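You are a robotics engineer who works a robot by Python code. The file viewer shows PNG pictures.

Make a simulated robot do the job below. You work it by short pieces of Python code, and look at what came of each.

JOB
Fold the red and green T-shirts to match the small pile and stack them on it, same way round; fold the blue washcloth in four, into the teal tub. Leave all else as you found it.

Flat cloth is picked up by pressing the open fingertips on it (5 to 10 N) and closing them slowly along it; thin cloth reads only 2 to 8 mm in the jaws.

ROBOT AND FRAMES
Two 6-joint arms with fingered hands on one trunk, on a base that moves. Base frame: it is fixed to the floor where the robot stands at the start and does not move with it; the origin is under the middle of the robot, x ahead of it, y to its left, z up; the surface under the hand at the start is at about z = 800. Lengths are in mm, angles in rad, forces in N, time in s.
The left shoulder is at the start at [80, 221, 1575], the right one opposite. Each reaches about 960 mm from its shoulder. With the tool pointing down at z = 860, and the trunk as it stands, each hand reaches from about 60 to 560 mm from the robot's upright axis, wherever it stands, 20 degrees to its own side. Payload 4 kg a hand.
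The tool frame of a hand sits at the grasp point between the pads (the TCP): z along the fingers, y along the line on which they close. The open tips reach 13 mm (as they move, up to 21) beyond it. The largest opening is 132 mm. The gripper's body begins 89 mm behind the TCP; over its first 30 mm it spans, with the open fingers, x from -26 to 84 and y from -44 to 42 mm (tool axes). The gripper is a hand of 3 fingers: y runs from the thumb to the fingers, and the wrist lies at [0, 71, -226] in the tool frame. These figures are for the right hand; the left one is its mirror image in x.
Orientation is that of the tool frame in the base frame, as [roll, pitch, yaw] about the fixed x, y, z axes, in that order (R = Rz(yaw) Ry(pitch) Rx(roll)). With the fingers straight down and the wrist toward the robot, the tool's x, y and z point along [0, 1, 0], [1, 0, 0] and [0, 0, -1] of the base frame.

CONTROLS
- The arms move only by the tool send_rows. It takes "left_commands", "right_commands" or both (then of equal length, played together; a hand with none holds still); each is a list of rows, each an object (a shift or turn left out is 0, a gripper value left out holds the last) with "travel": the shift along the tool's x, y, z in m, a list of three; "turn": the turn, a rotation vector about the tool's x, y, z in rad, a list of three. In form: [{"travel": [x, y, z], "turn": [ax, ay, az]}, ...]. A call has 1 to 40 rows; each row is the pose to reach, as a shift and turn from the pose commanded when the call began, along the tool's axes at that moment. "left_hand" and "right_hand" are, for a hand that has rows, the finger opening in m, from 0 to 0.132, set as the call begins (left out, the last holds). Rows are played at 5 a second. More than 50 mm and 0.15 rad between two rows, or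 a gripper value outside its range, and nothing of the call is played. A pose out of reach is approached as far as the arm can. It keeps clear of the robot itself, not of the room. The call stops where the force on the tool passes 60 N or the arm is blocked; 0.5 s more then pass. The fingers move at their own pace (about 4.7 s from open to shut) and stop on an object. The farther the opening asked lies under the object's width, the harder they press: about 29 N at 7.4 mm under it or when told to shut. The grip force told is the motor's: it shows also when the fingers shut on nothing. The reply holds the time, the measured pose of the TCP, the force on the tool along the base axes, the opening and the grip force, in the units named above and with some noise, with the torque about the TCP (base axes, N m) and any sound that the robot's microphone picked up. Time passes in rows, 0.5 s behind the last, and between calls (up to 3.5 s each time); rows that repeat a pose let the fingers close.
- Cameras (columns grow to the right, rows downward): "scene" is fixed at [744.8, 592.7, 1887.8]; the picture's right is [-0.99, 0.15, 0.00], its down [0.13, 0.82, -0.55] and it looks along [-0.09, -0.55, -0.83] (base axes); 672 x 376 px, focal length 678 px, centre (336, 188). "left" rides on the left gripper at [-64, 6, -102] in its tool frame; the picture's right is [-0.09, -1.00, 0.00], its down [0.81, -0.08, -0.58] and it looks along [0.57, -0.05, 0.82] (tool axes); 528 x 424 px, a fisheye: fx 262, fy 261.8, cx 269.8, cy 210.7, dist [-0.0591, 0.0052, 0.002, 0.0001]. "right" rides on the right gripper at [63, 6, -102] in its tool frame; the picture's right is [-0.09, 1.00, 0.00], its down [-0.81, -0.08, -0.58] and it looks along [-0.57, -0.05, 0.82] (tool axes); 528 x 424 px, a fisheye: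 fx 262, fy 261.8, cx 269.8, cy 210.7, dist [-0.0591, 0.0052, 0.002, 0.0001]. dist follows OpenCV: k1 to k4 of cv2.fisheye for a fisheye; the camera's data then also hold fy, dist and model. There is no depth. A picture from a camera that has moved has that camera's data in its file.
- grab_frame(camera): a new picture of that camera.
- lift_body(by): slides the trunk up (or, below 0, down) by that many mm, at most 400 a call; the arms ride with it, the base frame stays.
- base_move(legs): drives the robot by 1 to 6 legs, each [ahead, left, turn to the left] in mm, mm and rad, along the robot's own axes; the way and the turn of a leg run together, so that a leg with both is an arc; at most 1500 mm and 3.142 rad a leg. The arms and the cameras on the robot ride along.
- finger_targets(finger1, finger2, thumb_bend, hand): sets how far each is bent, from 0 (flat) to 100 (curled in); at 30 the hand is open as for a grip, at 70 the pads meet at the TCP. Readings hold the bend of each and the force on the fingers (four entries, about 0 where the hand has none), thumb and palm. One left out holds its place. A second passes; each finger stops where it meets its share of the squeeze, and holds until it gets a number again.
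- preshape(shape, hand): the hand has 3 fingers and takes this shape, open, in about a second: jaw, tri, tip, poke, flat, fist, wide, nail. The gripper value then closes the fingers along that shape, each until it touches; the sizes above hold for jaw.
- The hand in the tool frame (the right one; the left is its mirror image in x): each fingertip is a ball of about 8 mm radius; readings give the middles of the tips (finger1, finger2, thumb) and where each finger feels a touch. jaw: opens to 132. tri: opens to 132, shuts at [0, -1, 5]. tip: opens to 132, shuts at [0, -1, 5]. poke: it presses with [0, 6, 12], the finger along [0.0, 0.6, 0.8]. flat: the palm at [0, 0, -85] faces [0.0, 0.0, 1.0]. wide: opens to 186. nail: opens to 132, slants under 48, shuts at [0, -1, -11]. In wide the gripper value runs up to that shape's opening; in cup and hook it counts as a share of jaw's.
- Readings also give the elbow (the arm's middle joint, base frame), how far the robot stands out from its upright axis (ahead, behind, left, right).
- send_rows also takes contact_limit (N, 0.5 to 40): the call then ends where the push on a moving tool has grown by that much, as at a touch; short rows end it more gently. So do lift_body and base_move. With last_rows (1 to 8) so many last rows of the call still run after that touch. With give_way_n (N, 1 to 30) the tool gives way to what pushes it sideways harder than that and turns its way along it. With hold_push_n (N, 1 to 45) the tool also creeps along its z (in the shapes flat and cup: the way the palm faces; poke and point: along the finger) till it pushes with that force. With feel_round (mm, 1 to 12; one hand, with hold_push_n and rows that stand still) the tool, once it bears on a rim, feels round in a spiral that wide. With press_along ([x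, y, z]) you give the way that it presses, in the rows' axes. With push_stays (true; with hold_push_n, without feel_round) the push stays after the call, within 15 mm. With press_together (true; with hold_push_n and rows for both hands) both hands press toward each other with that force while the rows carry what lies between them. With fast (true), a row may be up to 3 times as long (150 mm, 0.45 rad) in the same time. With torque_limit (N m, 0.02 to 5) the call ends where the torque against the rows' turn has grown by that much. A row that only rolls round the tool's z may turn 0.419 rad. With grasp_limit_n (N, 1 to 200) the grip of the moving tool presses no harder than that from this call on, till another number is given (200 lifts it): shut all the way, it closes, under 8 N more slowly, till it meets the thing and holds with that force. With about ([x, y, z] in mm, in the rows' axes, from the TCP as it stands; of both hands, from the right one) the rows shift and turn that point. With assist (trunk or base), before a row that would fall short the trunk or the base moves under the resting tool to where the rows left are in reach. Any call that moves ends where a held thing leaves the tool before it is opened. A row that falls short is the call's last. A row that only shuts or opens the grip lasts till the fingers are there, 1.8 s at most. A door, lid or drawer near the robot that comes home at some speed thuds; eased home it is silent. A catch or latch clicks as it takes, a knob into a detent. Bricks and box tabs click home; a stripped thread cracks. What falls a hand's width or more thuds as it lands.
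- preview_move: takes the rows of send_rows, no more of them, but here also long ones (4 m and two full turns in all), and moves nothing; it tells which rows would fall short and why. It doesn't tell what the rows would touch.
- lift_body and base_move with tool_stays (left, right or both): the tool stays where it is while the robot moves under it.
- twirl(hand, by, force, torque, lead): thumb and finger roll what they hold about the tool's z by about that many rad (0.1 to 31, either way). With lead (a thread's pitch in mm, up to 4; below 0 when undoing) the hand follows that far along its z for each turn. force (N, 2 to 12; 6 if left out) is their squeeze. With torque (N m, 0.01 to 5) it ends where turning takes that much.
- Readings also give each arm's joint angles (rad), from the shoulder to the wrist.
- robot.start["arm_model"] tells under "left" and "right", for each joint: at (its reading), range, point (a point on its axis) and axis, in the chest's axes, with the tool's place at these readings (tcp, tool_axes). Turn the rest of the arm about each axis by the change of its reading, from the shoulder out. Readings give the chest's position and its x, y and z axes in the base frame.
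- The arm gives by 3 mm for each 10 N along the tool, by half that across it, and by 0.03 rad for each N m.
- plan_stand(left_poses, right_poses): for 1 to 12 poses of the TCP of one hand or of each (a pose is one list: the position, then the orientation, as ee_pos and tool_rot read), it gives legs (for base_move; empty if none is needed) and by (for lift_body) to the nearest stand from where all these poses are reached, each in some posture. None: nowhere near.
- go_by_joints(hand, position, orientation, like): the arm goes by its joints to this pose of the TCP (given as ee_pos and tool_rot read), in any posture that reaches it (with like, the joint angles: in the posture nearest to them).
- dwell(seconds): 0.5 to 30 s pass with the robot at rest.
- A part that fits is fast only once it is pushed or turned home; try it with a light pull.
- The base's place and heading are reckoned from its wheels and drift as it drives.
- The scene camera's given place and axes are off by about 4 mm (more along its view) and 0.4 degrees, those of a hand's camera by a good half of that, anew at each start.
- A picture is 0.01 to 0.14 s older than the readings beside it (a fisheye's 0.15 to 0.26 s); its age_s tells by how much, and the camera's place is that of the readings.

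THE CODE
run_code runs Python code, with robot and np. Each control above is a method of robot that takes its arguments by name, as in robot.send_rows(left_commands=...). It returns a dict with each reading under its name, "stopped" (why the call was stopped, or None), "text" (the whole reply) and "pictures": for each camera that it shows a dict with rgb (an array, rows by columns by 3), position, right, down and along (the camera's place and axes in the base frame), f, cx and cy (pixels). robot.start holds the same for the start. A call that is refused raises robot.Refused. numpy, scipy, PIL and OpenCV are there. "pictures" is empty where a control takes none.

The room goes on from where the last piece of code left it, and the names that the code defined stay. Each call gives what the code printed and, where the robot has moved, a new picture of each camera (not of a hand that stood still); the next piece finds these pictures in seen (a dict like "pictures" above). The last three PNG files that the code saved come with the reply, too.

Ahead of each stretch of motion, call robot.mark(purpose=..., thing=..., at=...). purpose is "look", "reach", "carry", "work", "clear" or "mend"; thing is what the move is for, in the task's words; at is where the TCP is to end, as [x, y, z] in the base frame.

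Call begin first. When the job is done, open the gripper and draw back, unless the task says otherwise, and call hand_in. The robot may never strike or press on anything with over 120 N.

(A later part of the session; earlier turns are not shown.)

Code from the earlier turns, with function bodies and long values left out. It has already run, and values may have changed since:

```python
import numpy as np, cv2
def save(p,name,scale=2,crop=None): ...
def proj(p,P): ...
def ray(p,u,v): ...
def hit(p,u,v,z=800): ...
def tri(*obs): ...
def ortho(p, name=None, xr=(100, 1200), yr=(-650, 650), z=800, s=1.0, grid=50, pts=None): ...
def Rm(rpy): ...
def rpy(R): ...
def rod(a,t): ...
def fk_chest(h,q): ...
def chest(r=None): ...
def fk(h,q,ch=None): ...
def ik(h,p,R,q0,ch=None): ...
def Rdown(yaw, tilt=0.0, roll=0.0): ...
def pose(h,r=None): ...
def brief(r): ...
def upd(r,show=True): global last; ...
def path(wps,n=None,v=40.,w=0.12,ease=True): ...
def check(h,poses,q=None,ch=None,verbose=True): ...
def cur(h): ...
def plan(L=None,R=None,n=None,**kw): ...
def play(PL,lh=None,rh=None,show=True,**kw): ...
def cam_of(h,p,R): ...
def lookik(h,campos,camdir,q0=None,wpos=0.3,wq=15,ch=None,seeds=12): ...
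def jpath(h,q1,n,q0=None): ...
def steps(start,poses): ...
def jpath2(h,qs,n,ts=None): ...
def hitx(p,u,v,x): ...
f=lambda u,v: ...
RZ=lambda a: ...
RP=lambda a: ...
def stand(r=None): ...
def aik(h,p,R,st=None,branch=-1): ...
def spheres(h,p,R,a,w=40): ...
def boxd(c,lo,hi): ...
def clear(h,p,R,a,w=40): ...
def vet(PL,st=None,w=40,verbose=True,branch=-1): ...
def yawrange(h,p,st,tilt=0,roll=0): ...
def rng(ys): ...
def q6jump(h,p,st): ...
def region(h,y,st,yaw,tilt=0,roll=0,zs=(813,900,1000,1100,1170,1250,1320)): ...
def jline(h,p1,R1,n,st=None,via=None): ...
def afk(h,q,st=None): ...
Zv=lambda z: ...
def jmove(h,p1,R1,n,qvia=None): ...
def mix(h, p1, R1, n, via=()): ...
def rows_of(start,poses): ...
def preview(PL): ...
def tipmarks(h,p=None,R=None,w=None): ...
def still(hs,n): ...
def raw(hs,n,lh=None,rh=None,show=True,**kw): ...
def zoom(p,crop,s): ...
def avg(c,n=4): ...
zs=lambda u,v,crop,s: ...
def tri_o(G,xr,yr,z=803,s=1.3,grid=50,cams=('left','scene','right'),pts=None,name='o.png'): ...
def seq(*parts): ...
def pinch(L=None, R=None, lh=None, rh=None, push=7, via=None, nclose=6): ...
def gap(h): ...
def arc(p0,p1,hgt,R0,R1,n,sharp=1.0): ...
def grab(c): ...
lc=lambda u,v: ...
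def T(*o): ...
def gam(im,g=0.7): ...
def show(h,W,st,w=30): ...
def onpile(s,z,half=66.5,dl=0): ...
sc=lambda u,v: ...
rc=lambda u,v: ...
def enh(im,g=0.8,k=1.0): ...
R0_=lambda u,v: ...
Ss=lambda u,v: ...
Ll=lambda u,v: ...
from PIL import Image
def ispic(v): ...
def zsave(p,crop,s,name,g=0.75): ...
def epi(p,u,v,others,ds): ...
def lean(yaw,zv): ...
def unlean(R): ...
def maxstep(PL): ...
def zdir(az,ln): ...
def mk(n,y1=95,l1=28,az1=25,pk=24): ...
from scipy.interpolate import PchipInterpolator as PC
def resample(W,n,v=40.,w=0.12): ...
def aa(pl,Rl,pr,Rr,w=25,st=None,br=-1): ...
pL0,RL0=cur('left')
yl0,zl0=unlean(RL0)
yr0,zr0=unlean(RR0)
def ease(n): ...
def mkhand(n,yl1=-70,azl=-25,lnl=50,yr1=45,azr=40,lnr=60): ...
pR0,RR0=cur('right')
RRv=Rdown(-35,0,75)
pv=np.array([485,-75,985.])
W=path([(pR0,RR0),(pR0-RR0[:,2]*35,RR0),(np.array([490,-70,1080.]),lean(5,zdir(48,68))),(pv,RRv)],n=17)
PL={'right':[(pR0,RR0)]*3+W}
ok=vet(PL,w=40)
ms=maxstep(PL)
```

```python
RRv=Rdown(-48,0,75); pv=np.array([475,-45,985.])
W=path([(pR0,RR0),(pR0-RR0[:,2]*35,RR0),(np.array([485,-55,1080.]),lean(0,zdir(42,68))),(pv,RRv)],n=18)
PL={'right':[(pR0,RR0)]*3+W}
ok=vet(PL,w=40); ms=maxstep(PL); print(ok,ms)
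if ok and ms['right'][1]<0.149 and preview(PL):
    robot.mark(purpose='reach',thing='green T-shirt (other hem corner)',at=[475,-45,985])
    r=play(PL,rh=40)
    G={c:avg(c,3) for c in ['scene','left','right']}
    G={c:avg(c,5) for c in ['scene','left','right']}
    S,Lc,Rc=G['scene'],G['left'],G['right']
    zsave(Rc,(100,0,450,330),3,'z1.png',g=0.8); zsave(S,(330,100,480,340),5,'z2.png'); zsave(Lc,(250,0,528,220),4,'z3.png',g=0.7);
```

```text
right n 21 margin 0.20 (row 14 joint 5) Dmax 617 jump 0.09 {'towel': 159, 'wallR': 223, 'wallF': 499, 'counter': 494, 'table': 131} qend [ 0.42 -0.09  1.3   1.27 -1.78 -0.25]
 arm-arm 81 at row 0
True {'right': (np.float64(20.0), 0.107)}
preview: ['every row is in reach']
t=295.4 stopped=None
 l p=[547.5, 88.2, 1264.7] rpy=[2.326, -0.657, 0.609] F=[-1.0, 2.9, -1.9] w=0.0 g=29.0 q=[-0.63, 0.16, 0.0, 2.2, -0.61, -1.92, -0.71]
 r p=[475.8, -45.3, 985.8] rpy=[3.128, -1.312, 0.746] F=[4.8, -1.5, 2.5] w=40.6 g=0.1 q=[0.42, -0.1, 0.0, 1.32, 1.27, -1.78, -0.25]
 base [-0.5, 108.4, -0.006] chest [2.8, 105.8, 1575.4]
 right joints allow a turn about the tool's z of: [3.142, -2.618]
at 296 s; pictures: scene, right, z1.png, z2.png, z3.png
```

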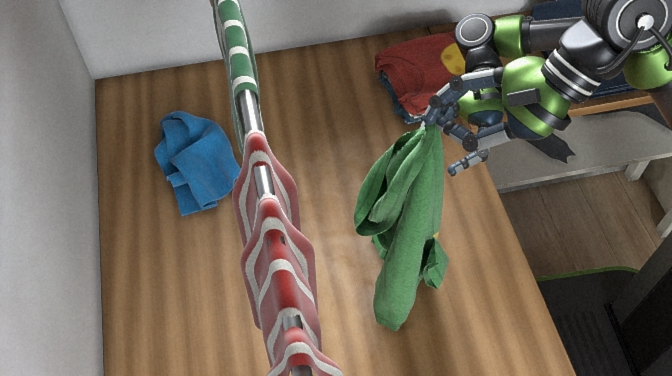

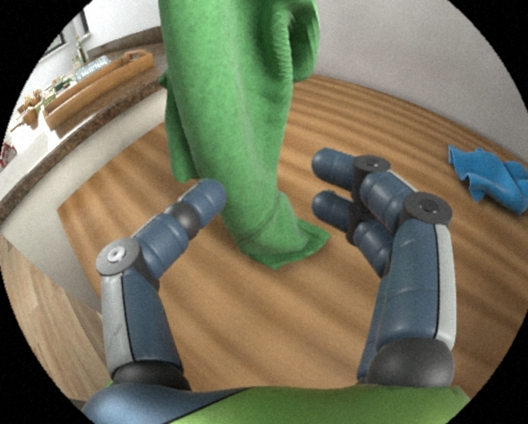

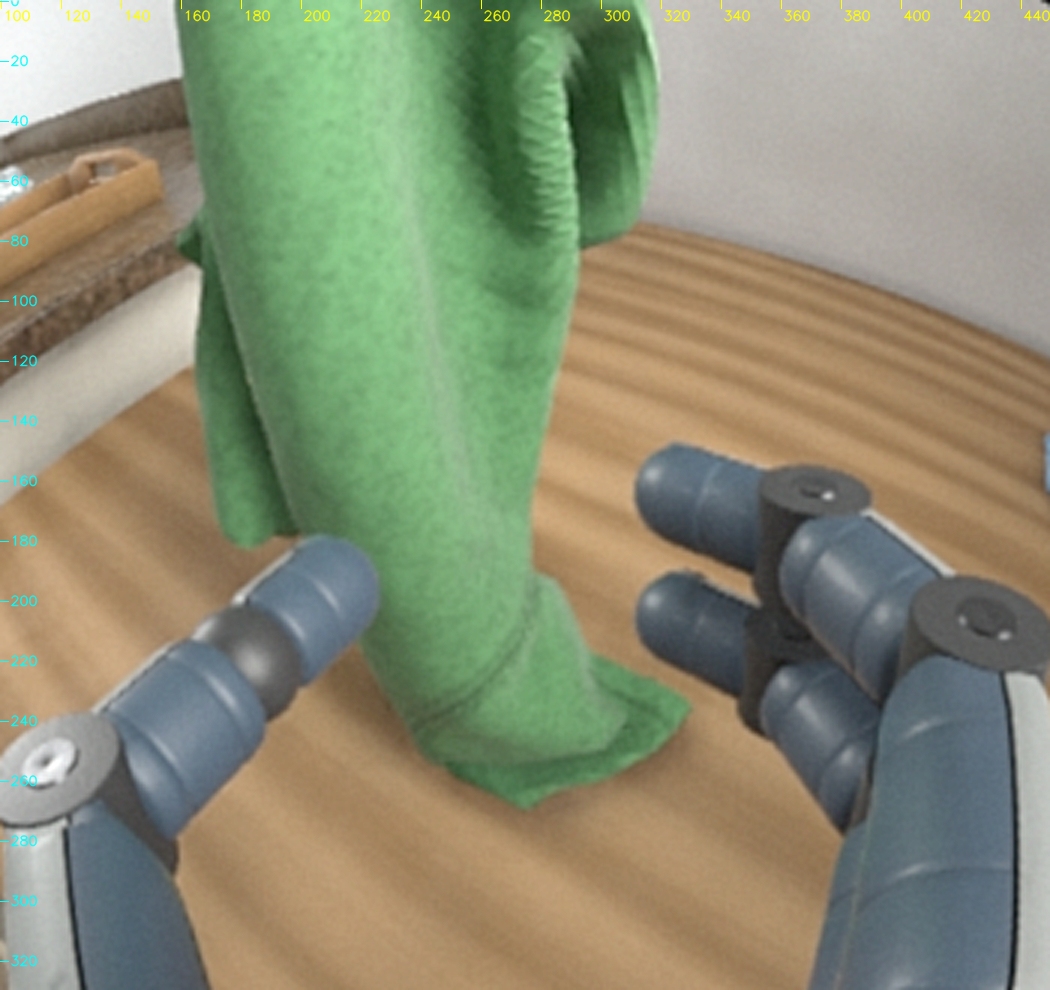

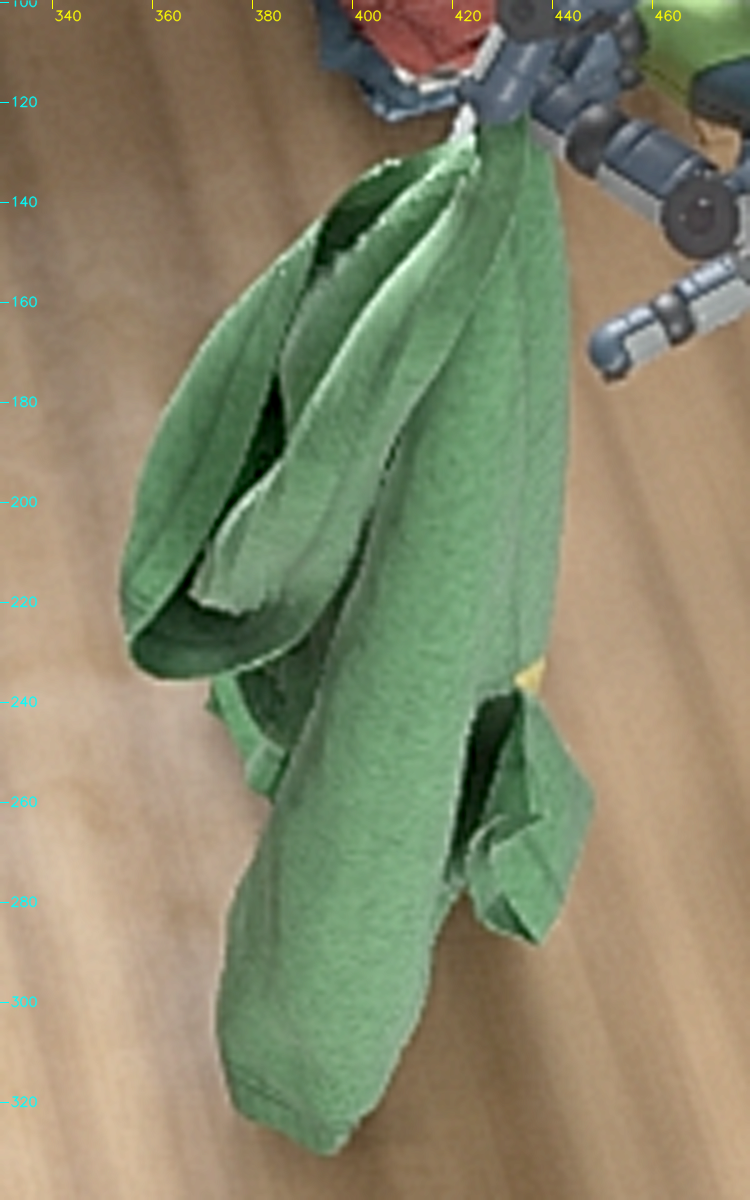

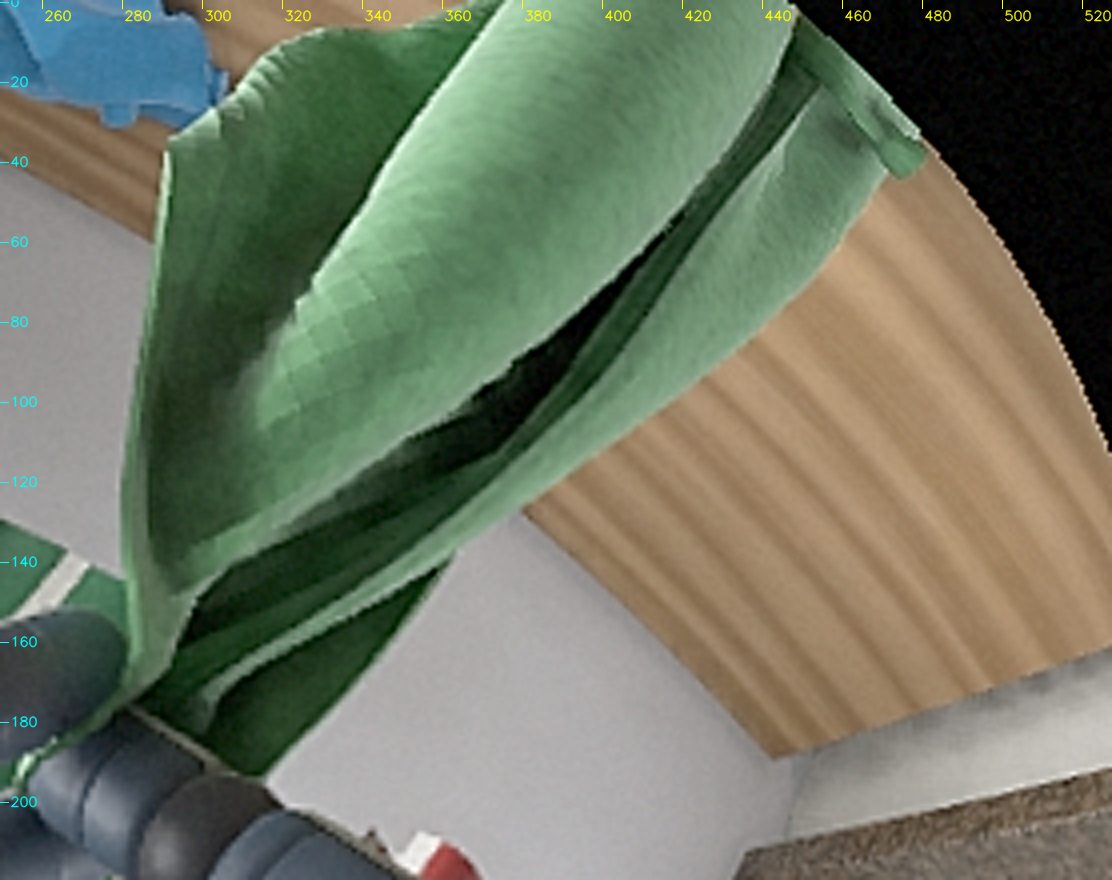

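```python
G={c:avg(c,8) for c in ['scene','left','right']}
S,Lc,Rc=G['scene'],G['left'],G['right']
zsave(S,(345,170,415,265),12,'z2.png',g=0.7); zsave(Rc,(240,0,340,110),9,'z1.png',g=0.7)
for uv in [(356,226),(366,235),(355,220),(385,230)]:
    print(uv)
    for z in (940,970,1000,1030,1060):
        X=hit(S,*uv,z); print('  ',X.round(),proj(Rc,X).round(),proj(Lc,X).round(),round(np.linalg.norm(X-cur('left')[0])))
```

```text
(356, 226)
   [630.  39. 940.] [307. 108.] [386.  10.] 338
   [634.  57. 970.] [295.  79.] [387.  25.] 308
   [ 637.   74. 1000.] [283.  52.] [389.  43.] 279
   [ 641.   91. 1030.] [271.  26.] [390.  63.] 252
   [ 645.  108. 1060.] [259.   3.] [391.  86.] 227
(366, 235)
   [617.  58. 940.] [286. 108.] [400.  13.] 333
   [621.  75. 970.] [275.  80.] [402.  29.] 303
   [ 625.   92. 1000.] [263.  53.] [404.  47.] 275
   [ 629.  108. 1030.] [252.  27.] [406.  67.] 249
   [ 633.  125. 1060.] [241.   5.] [407.  91.] 224
(355, 220)
   [629.  28. 940.] [316. 111.] [379.   6.] 340
   [633.  45. 970.] [304.  81.] [381.  20.] 309
   [ 637.   63. 1000.] [291.  53.] [382.  37.] 280
   [ 641.   81. 1030.] [278.  26.] [384.  57.] 252
   [ 644.   98. 1060.] [265.   2.] [384.  80.] 226
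(385, 230)
   [585.  54. 940.] [270. 121.] [407.  -3.] 328
   [590.  71. 970.] [258.  90.] [410.  13.] 298
   [ 595.   87. 1000.] [246.  60.] [413.  31.] 268
   [ 600.  104. 1030.] [235.  33.] [415.  52.] 241
   [ 605.  121. 1060.] [224.   8.] [417.  77.] 215
at 296 s; pictures: z2.png, z1.png
```

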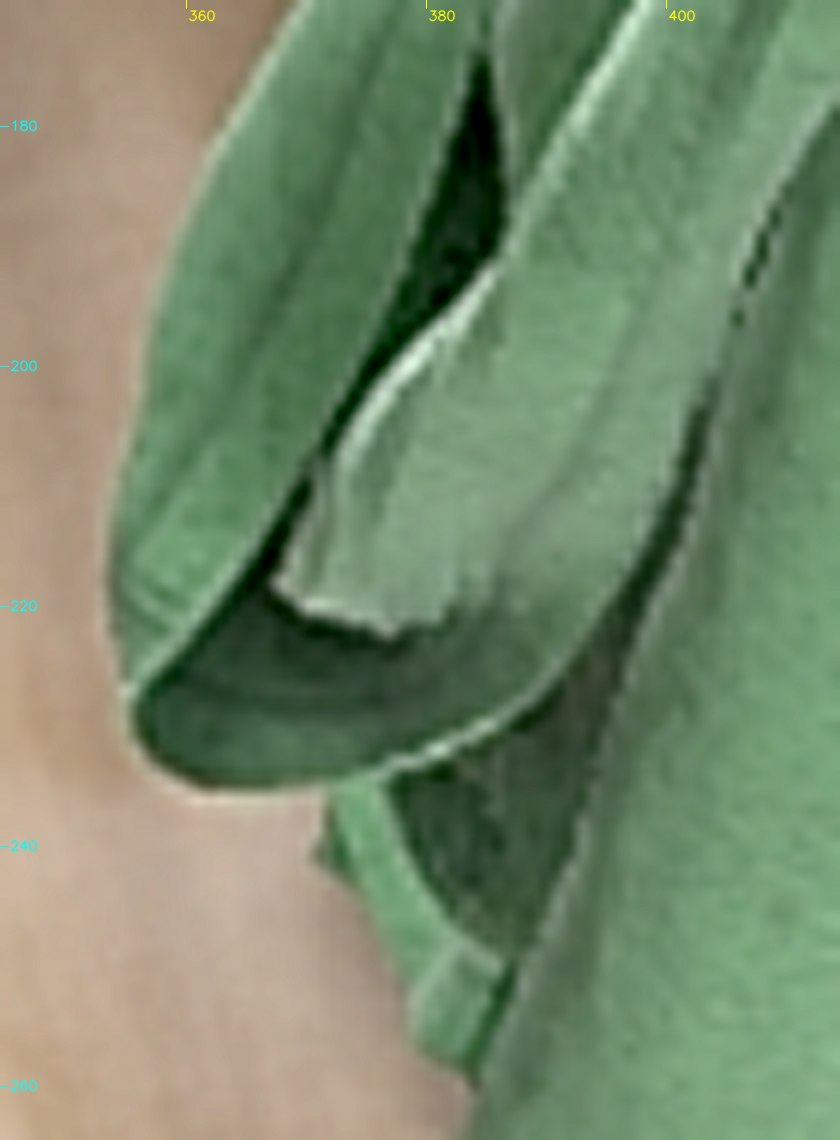

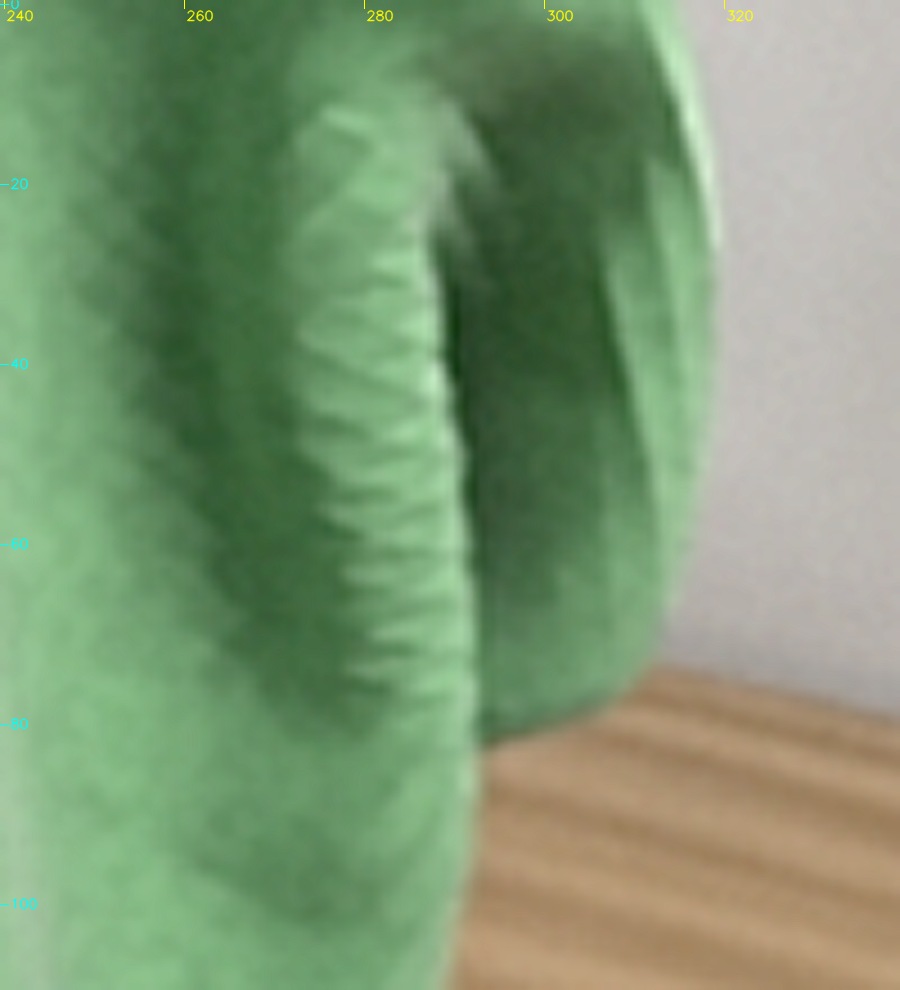

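```python
P=np.array([555,90,1310.])
for yaw in (-90,-110,-130,-150,-170,-190,-200):
    o=[]
    for ln in (0,15,30,45):
        a=aik('left',P,lean(yaw,zdir(-30,ln))); o.append('%d:%.2f(j%d)'%(ln,a['mg'],a['j']))
    print(yaw,o)
print('right')
for az in (60,80,100,120,140):
    o=[]
    for ro in (40,60,80):
        R=Rdown(az+90,0,-ro) if False else Rdown(az+90,0,0)
        R=lean(az+90,zdir(az,ro)); a=aik('right',np.array([475,40,1030.]),R); o.append('%d: %.2f(j%d) %s'%(ro,a['mg'],a['j'],a['q'].round(1)[4:]))
    print(az,o)
```

```text
-90 ['0:-0.45(j5)', '15:-0.37(j5)', '30:-0.24(j5)', '45:-0.05(j5)']
-110 ['0:-0.27(j5)', '15:-0.18(j5)', '30:-0.03(j5)', '45:0.18(j5)']
-130 ['0:-0.12(j5)', '15:0.01(j5)', '30:0.19(j5)', '45:0.33(j3)']
-150 ['0:0.01(j5)', '15:0.17(j5)', '30:0.38(j3)', '45:0.29(j3)']
-170 ['0:0.11(j5)', '15:0.30(j5)', '30:0.33(j3)', '45:0.26(j3)']
-190 ['0:0.06(j6)', '15:0.11(j6)', '30:0.17(j6)', '45:0.25(j3)']
-200 ['0:-0.06(j6)', '15:-0.04(j6)', '30:-0.01(j6)', '45:0.03(j6)']
right
60 ['40: 0.60(j3) [-0.1 -0.7 -2.1]', '60: 0.51(j6) [ 0.5 -0.4 -2.5]', '80: 0.48(j6) [ 2.  -0.4  2.5]']
80 ['40: 0.23(j6) [ 0.4 -0.8 -2.8]', '60: -0.13(j6) [ 1.1 -0.8  3.1]', '80: 0.22(j6) [ 1.6 -0.9  2.8]']
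100 ['40: -0.08(j6) [ 0.7 -1.1  3.1]', '60: 0.08(j6) [ 1.2 -1.1  2.9]', '80: 0.23(j6) [ 1.5 -1.2  2.8]']
120 ['40: 0.20(j6) [ 0.9 -1.3  2.8]', '60: 0.25(j6) [ 1.2 -1.4  2.8]', '80: 0.34(j6) [ 1.5 -1.5  2.7]']
140 ['40: 0.42(j6) [ 0.9 -1.6  2.6]', '60: 0.37(j5) [ 1.2 -1.6  2.6]', '80: -0.14(j3) [ 1.3 -1.7  2.3]']
at 296 s; pictures: none, as the robot has not moved
```

```python
pL0,RL0=cur('left'); yl0,zl0=unlean(RL0); pL1=np.array([555,90,1312.])
lnf=PC([-186,-150,-110,yl0],[30,34,48,57])
W=[(pL0+(pL1-pL0)*min(1,t*1.6),lean(yl0+(-186-yl0)*t,zdir(-25-5*t,float(lnf(yl0+(-186-yl0)*t))))) for t in np.linspace(0,1,300)]
PL={'left':resample(W,19)}
ok=vet(PL,w=0); ms=maxstep(PL); print(ok,ms)
if ok and ms['left'][1]<0.149 and preview(PL):
    robot.mark(purpose='work',thing='green T-shirt (turn the free hem corner to the right hand)',at=[555,90,1312])
    r=play(PL)
    G={c:avg(c,3) for c in ['scene','left','right']}
    G={c:avg(c,5) for c in ['scene','left','right']}
    S,Lc,Rc=G['scene'],G['left'],G['right']
    zsave(Rc,(60,0,410,330),3,'z1.png',g=0.8); zsave(S,(330,80,520,340),4,'z2.png'); zsave(Lc,(100,0,428,260),3,'z3.png',g=0.7);
```

```text
left n 19 margin 0.10 (row 0 joint 5) Dmax 398 jump 0.12 {'towel': 156, 'wallR': 567, 'wallF': 495, 'counter': 289, 'table': 361} qend [-0.5   0.25  2.26 -0.26 -1.34 -2.76]
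 arm-arm 227 at row 6
True {'left': (np.float64(4.4), 0.12)}
preview: ['every row is in reach']
t=299.7 stopped=None
 l p=[555.0, 90.1, 1312.4] rpy=[-2.652, -0.209, -1.73] F=[-0.2, 1.3, -0.4] w=0.0 g=28.4 q=[-0.51, 0.24, 0.0, 2.28, -0.26, -1.34, -2.75]
 r p=[475.7, -45.0, 985.9] rpy=[3.121, -1.312, 0.753] F=[4.6, -1.6, 2.4] w=40.6 g=0.0 q=[0.42, -0.1, 0.0, 1.32, 1.27, -1.78, -0.25]
 base [-0.5, 108.4, -0.006] chest [3.0, 106.0, 1575.4]
 left joints allow a turn about the tool's z of: [0.175, -1.222]
at 301 s; pictures: scene, left, z1.png, z2.png, z3.png
```

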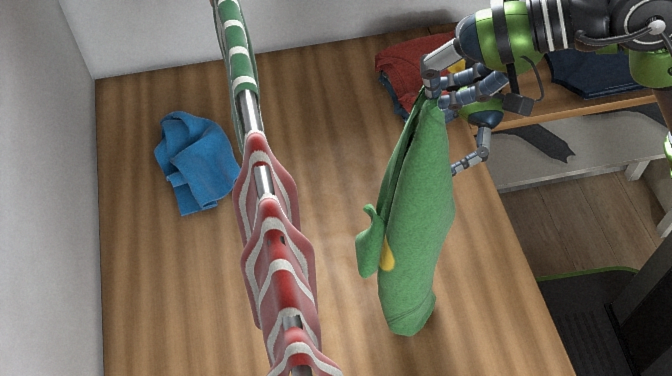

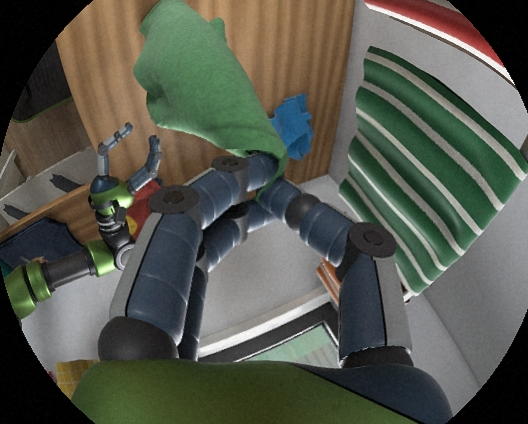

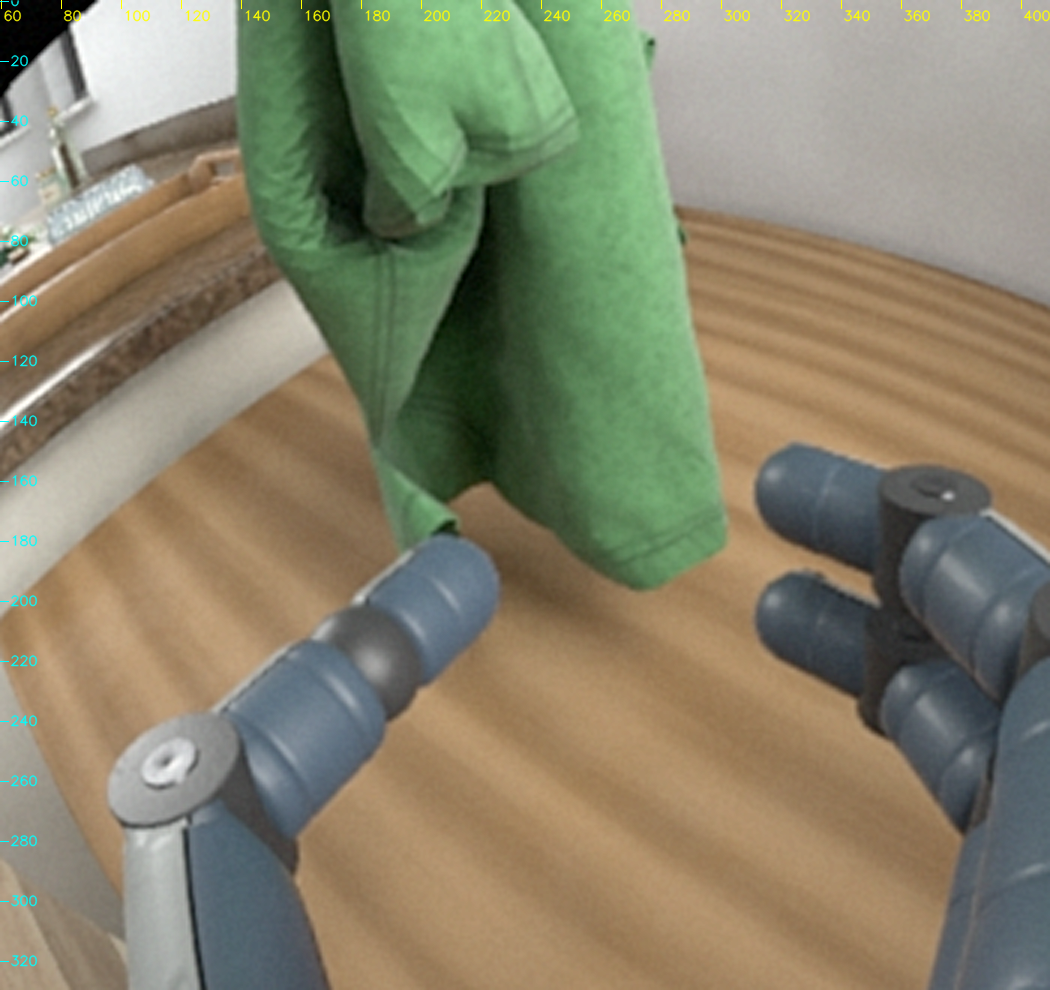

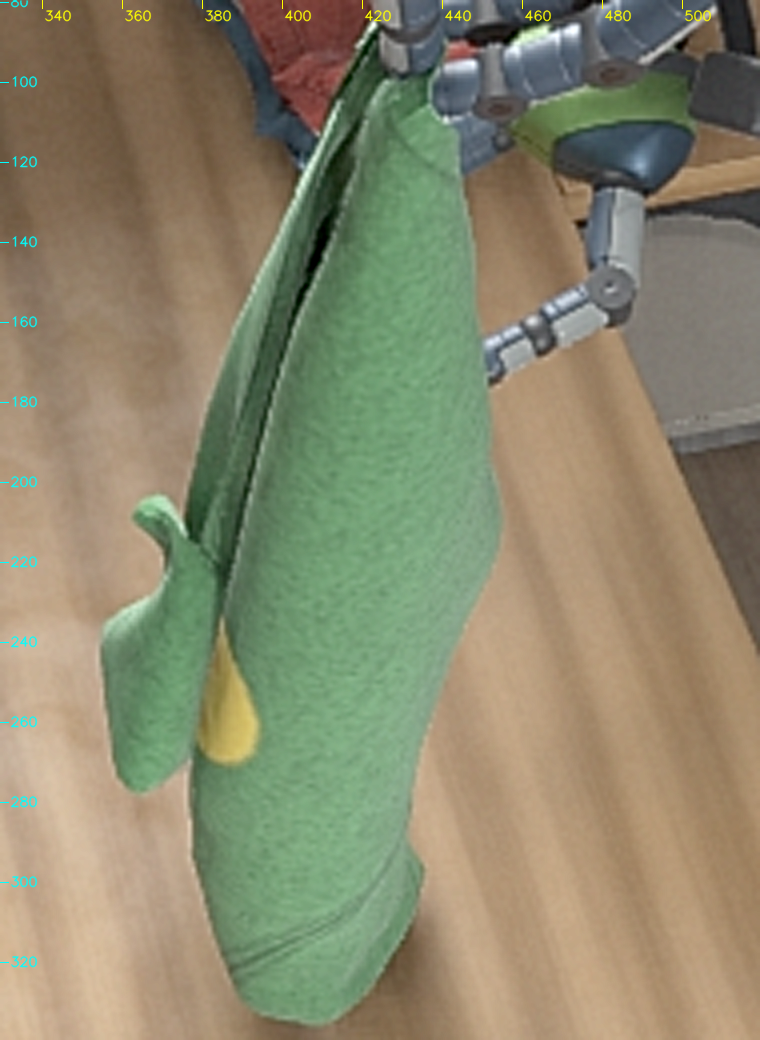

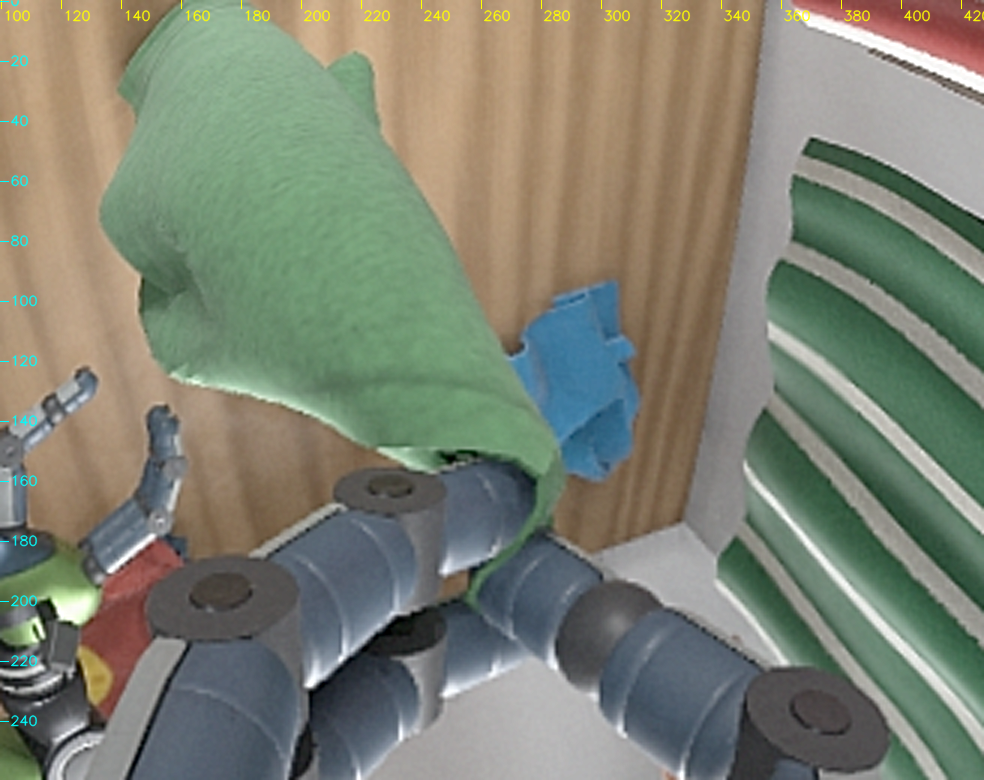

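```python
G={c:avg(c,8) for c in ['scene','left','right']}
S,Lc,Rc=G['scene'],G['left'],G['right']
a=zsave(Rc,(140,0,290,110),7,None,g=0.9); b=zsave(Lc,(120,60,270,170),7,None,g=0.8)
for t in range(130,260,10):
    pass
Image.fromarray(a).save('z1.png'); Image.fromarray(b).save('z2.png')
print('seam end'); epi(Rc,251,43,[Lc,S],range(150,250,10))
print('seam bend'); epi(Rc,214,50,[Lc,S],range(150,250,10))
print('rim up'); epi(Rc,232,0,[Lc,S],range(150,250,10))
print(cur('left')[0])
```

```text
seam end
150 [5.200e+02 1.000e+00 1.042e+03] [[161.0, 121.0], [424.0, 162.0]]
160 [ 527.    8. 1040.] [[165.0, 114.0], [420.0, 167.0]]
170 [ 534.   15. 1038.] [[168.0, 108.0], [417.0, 172.0]]
180 [ 540.   22. 1036.] [[172.0, 103.0], [413.0, 177.0]]
190 [ 547.   29. 1034.] [[176.0, 97.0], [410.0, 182.0]]
200 [ 554.   36. 1032.] [[180.0, 91.0], [406.0, 187.0]]
210 [ 561.   43. 1030.] [[184.0, 85.0], [403.0, 192.0]]
220 [ 568.   50. 1028.] [[188.0, 79.0], [399.0, 197.0]]
230 [ 575.   57. 1026.] [[192.0, 73.0], [396.0, 202.0]]
240 [ 581.   64. 1024.] [[196.0, 68.0], [392.0, 207.0]]
seam bend
150 [ 504.   14. 1042.] [[149.0, 116.0], [436.0, 167.0]]
160 [ 510.   22. 1040.] [[152.0, 109.0], [433.0, 173.0]]
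170 [ 516.   30. 1038.] [[155.0, 103.0], [430.0, 178.0]]
180 [ 522.   38. 1036.] [[158.0, 96.0], [428.0, 184.0]]
190 [ 527.   46. 1034.] [[161.0, 90.0], [425.0, 189.0]]
200 [ 533.   54. 1032.] [[164.0, 83.0], [422.0, 195.0]]
210 [ 539.   62. 1029.] [[167.0, 77.0], [420.0, 200.0]]
220 [ 545.   69. 1027.] [[170.0, 71.0], [417.0, 206.0]]
230 [ 551.   77. 1025.] [[174.0, 64.0], [414.0, 212.0]]
240 [ 556.   85. 1023.] [[177.0, 58.0], [411.0, 217.0]]
rim up
150 [ 517.    8. 1071.] [[161.0, 126.0], [429.0, 154.0]]
160 [ 524.   16. 1070.] [[164.0, 120.0], [426.0, 159.0]]
170 [ 530.   23. 1070.] [[168.0, 113.0], [422.0, 163.0]]
180 [ 537.   31. 1070.] [[172.0, 107.0], [419.0, 168.0]]
190 [ 543.   38. 1070.] [[176.0, 101.0], [416.0, 173.0]]
200 [ 550.   46. 1070.] [[180.0, 94.0], [413.0, 177.0]]
210 [ 557.   53. 1070.] [[185.0, 88.0], [409.0, 182.0]]
220 [ 563.   61. 1069.] [[189.0, 82.0], [406.0, 187.0]]
230 [ 570.   68. 1069.] [[194.0, 75.0], [402.0, 192.0]]
240 [ 577.   75. 1069.] [[199.0, 69.0], [399.0, 197.0]]
[ 555.   90. 1312.]
at 301 s; pictures: z1.png, z2.png
```

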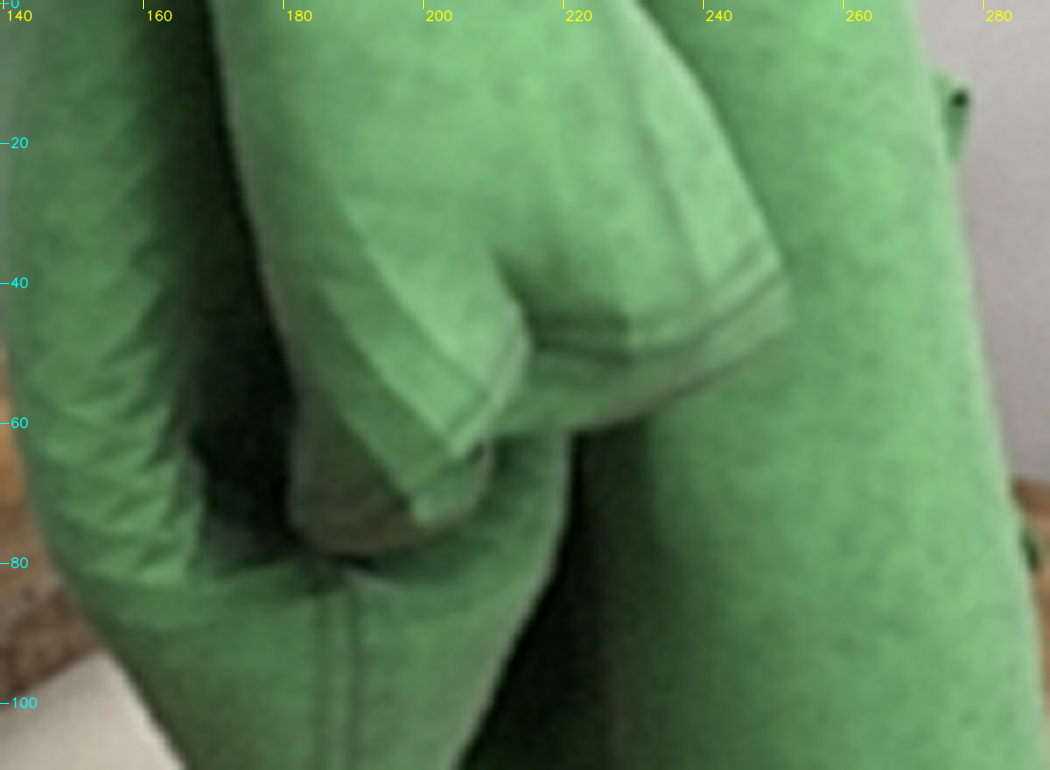

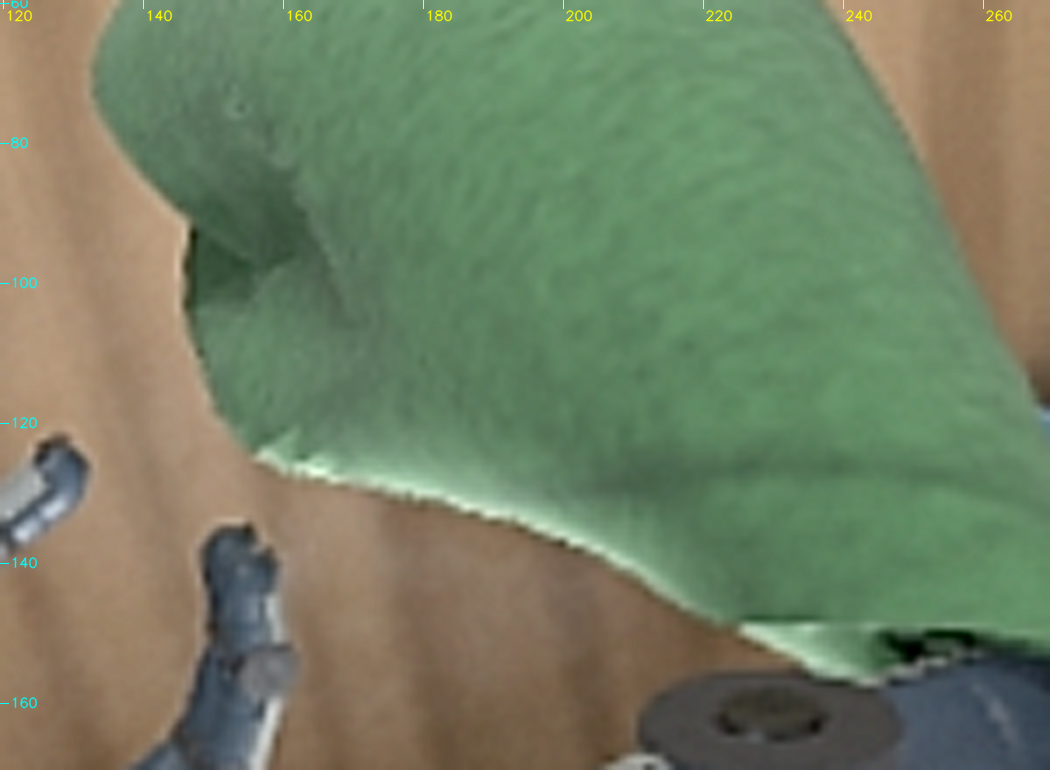

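```python
Rold=Rc
cR=np.array([525,6,1040.])
def shirtclear(PLh,h,w=30,c=(555,80),rad=85):
    o=[]
    for p,R in PLh:
        sp=spheres(h,p,R,aik(h,p,R),w)
        o.append(round(min(np.hypot(q[0]-c[0],q[1]-c[1])-rr-rad*np.clip((1330-q[2])/250,0.2,1) for q,rr in sp)))
    return o
for az,ln in [(120,65),(130,65),(130,50),(140,60)]:
    RRg=lean(az+90,zdir(az,ln)); pre=cR-RRg[:,2]*55
    PL={'right':mix('right',pre,RRg,26,via=[(510,-70,1030)])}
    print(az,ln,pre.round(),vet(PL,w=30),maxstep(PL)); print(shirtclear(PL['right'],'right'))
```

```text
right n 26 margin 0.22 (row 3 joint 5) Dmax 676 jump 0.16 {'towel': 89, 'wallR': 204, 'wallF': 432, 'counter': 500, 'table': 138} qend [ 0.25  0.47  0.92  1.24 -1.54  2.67]
 arm-arm 225 at row 16
120 65 [ 550.  -37. 1063.] True {'right': (np.float64(6.1), 0.111)}
[49, 50, 50, 51, 50, 50, 50, 49, 48, 47, 46, 44, 43, 42, 40, 38, 36, 34, 31, 29, 26, 23, 20, 16, 13, 12]
right n 26 margin 0.18 (row 7 joint 5) Dmax 707 jump 0.15 {'towel': 45, 'wallR': 205, 'wallF': 389, 'counter': 500, 'table': 138} qend [ 0.2   0.65  0.61  1.21 -1.62  2.5 ]
 arm-arm 212 at row 25
130 65 [ 557.  -32. 1063.] True {'right': (np.float64(6.6), 0.109)}
[50, 50, 51, 51, 51, 51, 50, 50, 49, 47, 46, 44, 43, 41, 38, 36, 33, 30, 27, 24, 21, 17, 13, 10, 6, 4]
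right n 26 margin 0.20 (row 5 joint 5) Dmax 647 jump 0.15 {'towel': 69, 'wallR': 218, 'wallF': 413, 'counter': 500, 'table': 139} qend [ 0.16  0.45  1.13  1.06 -1.6   2.64]
 arm-arm 193 at row 25
130 50 [ 552.  -26. 1075.] True {'right': (np.float64(7.0), 0.104)}
[49, 50, 51, 51, 51, 50, 50, 49, 48, 46, 45, 43, 41, 39, 36, 33, 30, 27, 24, 20, 16, 12, 8, 4, 0, -2]
right n 26 margin 0.14 (row 9 joint 5) Dmax 715 jump 0.15 {'towel': 13, 'wallR': 207, 'wallF': 356, 'counter': 500, 'table': 138} qend [ 0.14  0.76  0.46  1.12 -1.66  2.37]
 arm-arm 189 at row 25
140 60 [ 561.  -25. 1068.] True {'right': (np.float64(7.3), 0.106)}
[50, 50, 51, 52, 52, 51, 51, 50, 49, 47, 46, 44, 42, 39, 36, 33, 30, 26, 22, 18, 14, 10, 5, 1, -3, -5]
at 301 s; pictures: none, as the robot has not moved
```

```python
az,ln=125,57
RRg=lean(az+90,zdir(az,ln)); pre=cR-RRg[:,2]*58
PL={'right':mix('right',pre,RRg,22,via=[(510,-70,1030)])}
ok=vet(PL,w=30); ms=maxstep(PL); print(pre,ok,ms)
if ok and ms['right'][1]<0.149 and preview(PL):
    robot.mark(purpose='reach',thing='green T-shirt (other hem corner)',at=[float(v) for v in pre.round()])
    r=play(PL,rh=28)
    G={c:avg(c,5) for c in ['scene','left','right']}
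    S,Lc,Rc=G['scene'],G['left'],G['right']
    zsave(Rc,(140,40,400,300),4,'z1.png',g=0.8); zsave(Lc,(100,50,300,200),5,'z3.png',g=0.7);
```

```text
right n 22 margin 0.21 (row 4 joint 5) Dmax 661 jump 0.18 {'towel': 76, 'wallR': 217, 'wallF': 420, 'counter': 501, 'table': 140} qend [ 0.21  0.46  1.04  1.14 -1.58  2.67]
 arm-arm 211 at row 16
[ 552.90041719  -33.84592519 1071.58906403] True {'right': (np.float64(7.7), 0.128)}
preview: ['every row is in reach']
t=305.6 stopped=None
 l p=[555.2, 90.1, 1312.3] rpy=[-2.652, -0.209, -1.728] F=[-0.2, 1.4, -0.2] w=0.0 g=28.9 q=[-0.51, 0.24, 0.0, 2.28, -0.26, -1.34, -2.75]
 r p=[553.5, -33.9, 1072.1] rpy=[-3.142, 0.99, -0.956] F=[3.3, 1.0, -0.4] w=26.7 g=0.1 q=[0.21, 0.44, 0.0, 1.08, 1.14, -1.59, 2.68]
 base [-0.5, 108.4, -0.006] chest [4.5, 105.7, 1575.4]
 right joints allow a turn about the tool's z of: [0.175, -0.873]
at 306 s; pictures: scene, right, z1.png, z3.png
```

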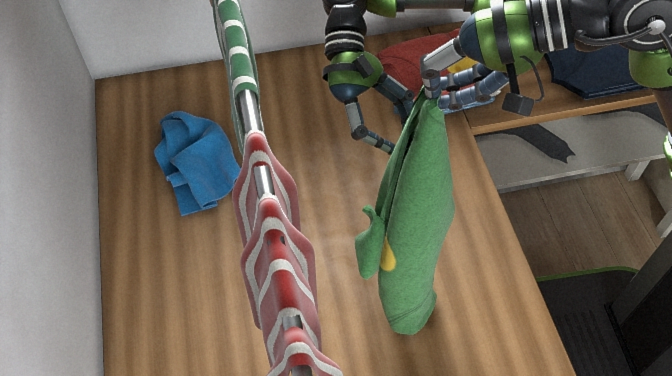

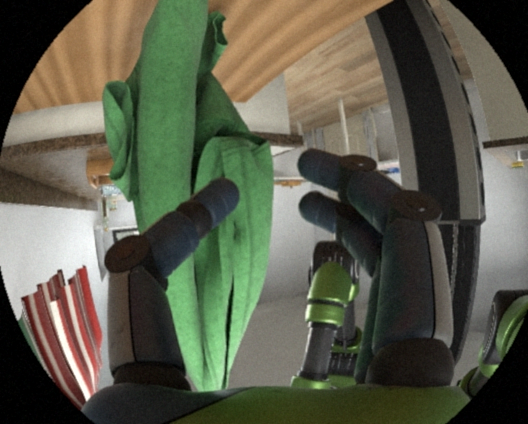

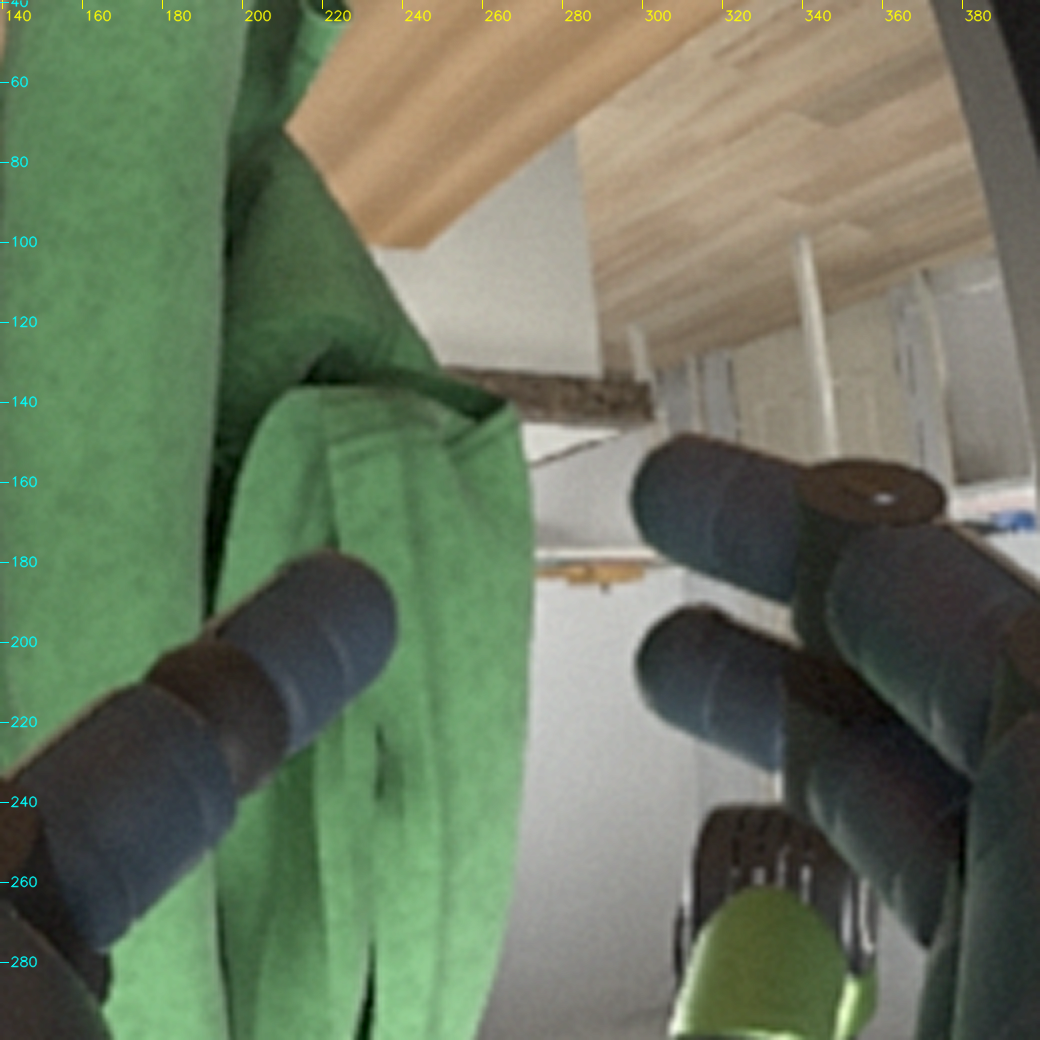

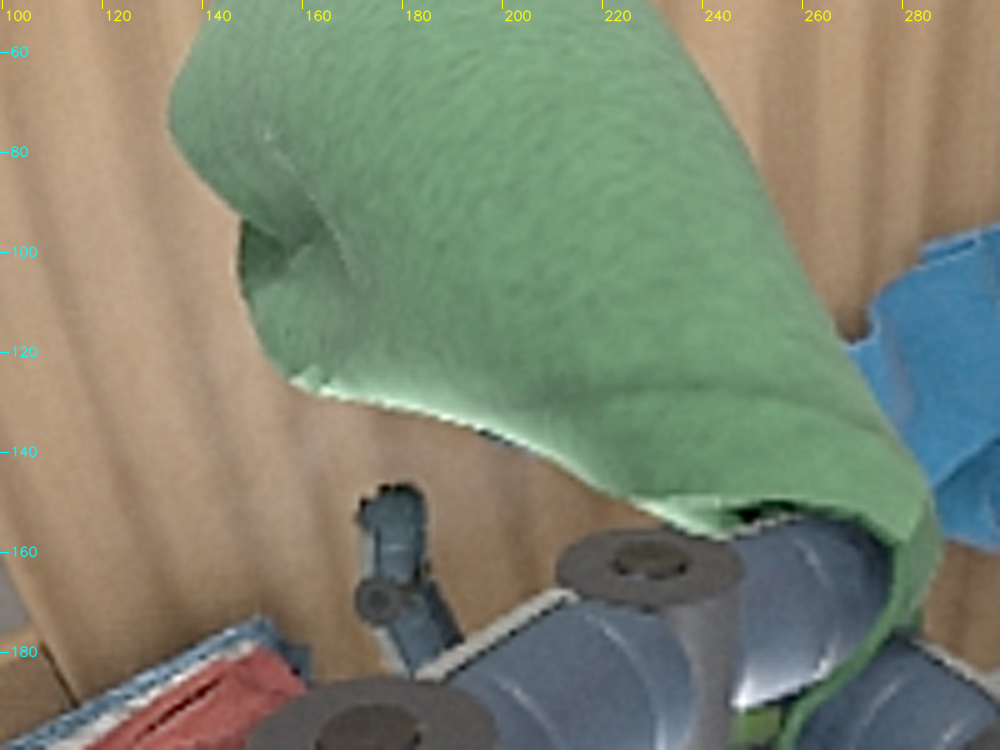

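```python
print('seam end'); e0=T((Rold,250,37),(Rc,222,153))
print('stitch x seam'); e1=T((Rold,240,43),(Rc,240,148))
print('seam further'); e2=T((Rold,229,47),(Rc,252,149)); T((Rold,214,46),(Rc,252,152)); T((Rold,205,63),(Rc,267,141))
print('rim bottom'); T((Rold,252,46),(Rc,219,138))
print('rim up'); T((Rold,241,13),(Rc,224,185));T((Rold,231,0),(Rc,228,200))
print('inner wall edge'); epi(Rc,198,165,[Rold,Lc],range(170,230,10))
print('seam end ray'); epi(Rc,222,153,[Rold,Lc],range(160,220,10))
```

```text
seam end
[ 549.   31. 1038.] [0.5 0.5]
stitch x seam
[ 536.   28. 1036.] [1.4 1.4]
seam further
[ 526.   28. 1036.] [1. 1.]
[ 522.   37. 1037.] [2. 2.]
[ 510.   33. 1028.] [2. 2.]
rim bottom
[ 550.   31. 1029.] [2.1 2.1]
rim up
[ 547.   35. 1059.] [0.6 0.6]
[ 543.   38. 1070.] [0.1 0.1]
inner wall edge
170 [ 568.   25. 1047.] [[273.0, 23.0], [192.0, 98.0]]
180 [ 565.   35. 1045.] [[261.0, 25.0], [189.0, 93.0]]
190 [ 562.   44. 1043.] [[249.0, 28.0], [186.0, 87.0]]
200 [ 559.   54. 1042.] [[238.0, 30.0], [183.0, 81.0]]
210 [ 557.   63. 1040.] [[228.0, 33.0], [180.0, 75.0]]
220 [ 554.   72. 1038.] [[218.0, 35.0], [177.0, 69.0]]
seam end ray
160 [ 557.   10. 1042.] [[281.0, 31.0], [185.0, 109.0]]
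170 [ 553.   19. 1040.] [[267.0, 34.0], [182.0, 103.0]]
180 [ 550.   28. 1038.] [[254.0, 37.0], [178.0, 98.0]]
190 [ 546.   37. 1036.] [[242.0, 41.0], [175.0, 93.0]]
200 [ 542.   46. 1034.] [[230.0, 44.0], [171.0, 87.0]]
210 [ 539.   55. 1032.] [[219.0, 47.0], [167.0, 82.0]]
at 306 s; pictures: none, as the robot has not moved
```

```python
az,ln=138,52
RRg=lean(az+90,zdir(az,ln)); m0=np.array([560,24,1046.]); p0=m0-RRg[:,2]*4.5
PL=plan(R=[(p0,RRg)],v=20,w=0.08)
ok=vet(PL,w=20); ms=maxstep(PL); print(p0,ok,ms)
if ok and preview(PL):
    robot.mark(purpose='reach',thing='green T-shirt (other hem corner)',at=[536,25,1046])
    r=play(PL,rh=20)
    Rold2=Rc
    G={c:avg(c,5) for c in ['scene','left','right']}
    S,Lc,Rc=G['scene'],G['left'],G['right']
    zsave(Rc,(170,80,370,280),5,'z1.png',g=0.8)
```

```text
right n 5 margin 0.35 (row 0 joint 6) Dmax 690 jump 0.07 {'towel': 29, 'wallR': 235, 'wallF': 371, 'counter': 458, 'table': 242} qend [ 0.05  0.59  0.8   1.07 -1.56  2.48]
 arm-arm 181 at row 4
[ 562.63522751   21.62723049 1048.77047664] True {'right': (np.float64(16.9), 0.068)}
preview: ['every row is in reach']
t=307.0 stopped=None
 l p=[555.1, 90.4, 1312.4] rpy=[-2.652, -0.209, -1.728] F=[-0.4, 1.7, -0.3] w=0.0 g=28.9 q=[-0.51, 0.24, 0.0, 2.28, -0.26, -1.34, -2.75]
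 r p=[563.5, 21.2, 1049.5] rpy=[-3.136, 0.908, -0.732] F=[2.1, 1.3, -0.2] w=19.1 g=0.1 q=[0.06, 0.57, 0.0, 0.85, 1.08, -1.57, 2.5]
 base [-0.5, 108.4, -0.006] chest [4.7, 106.1, 1575.4]
 right joints allow a turn about the tool's z of: [0.349, -0.524]
at 307 s; pictures: scene, right, z1.png
```

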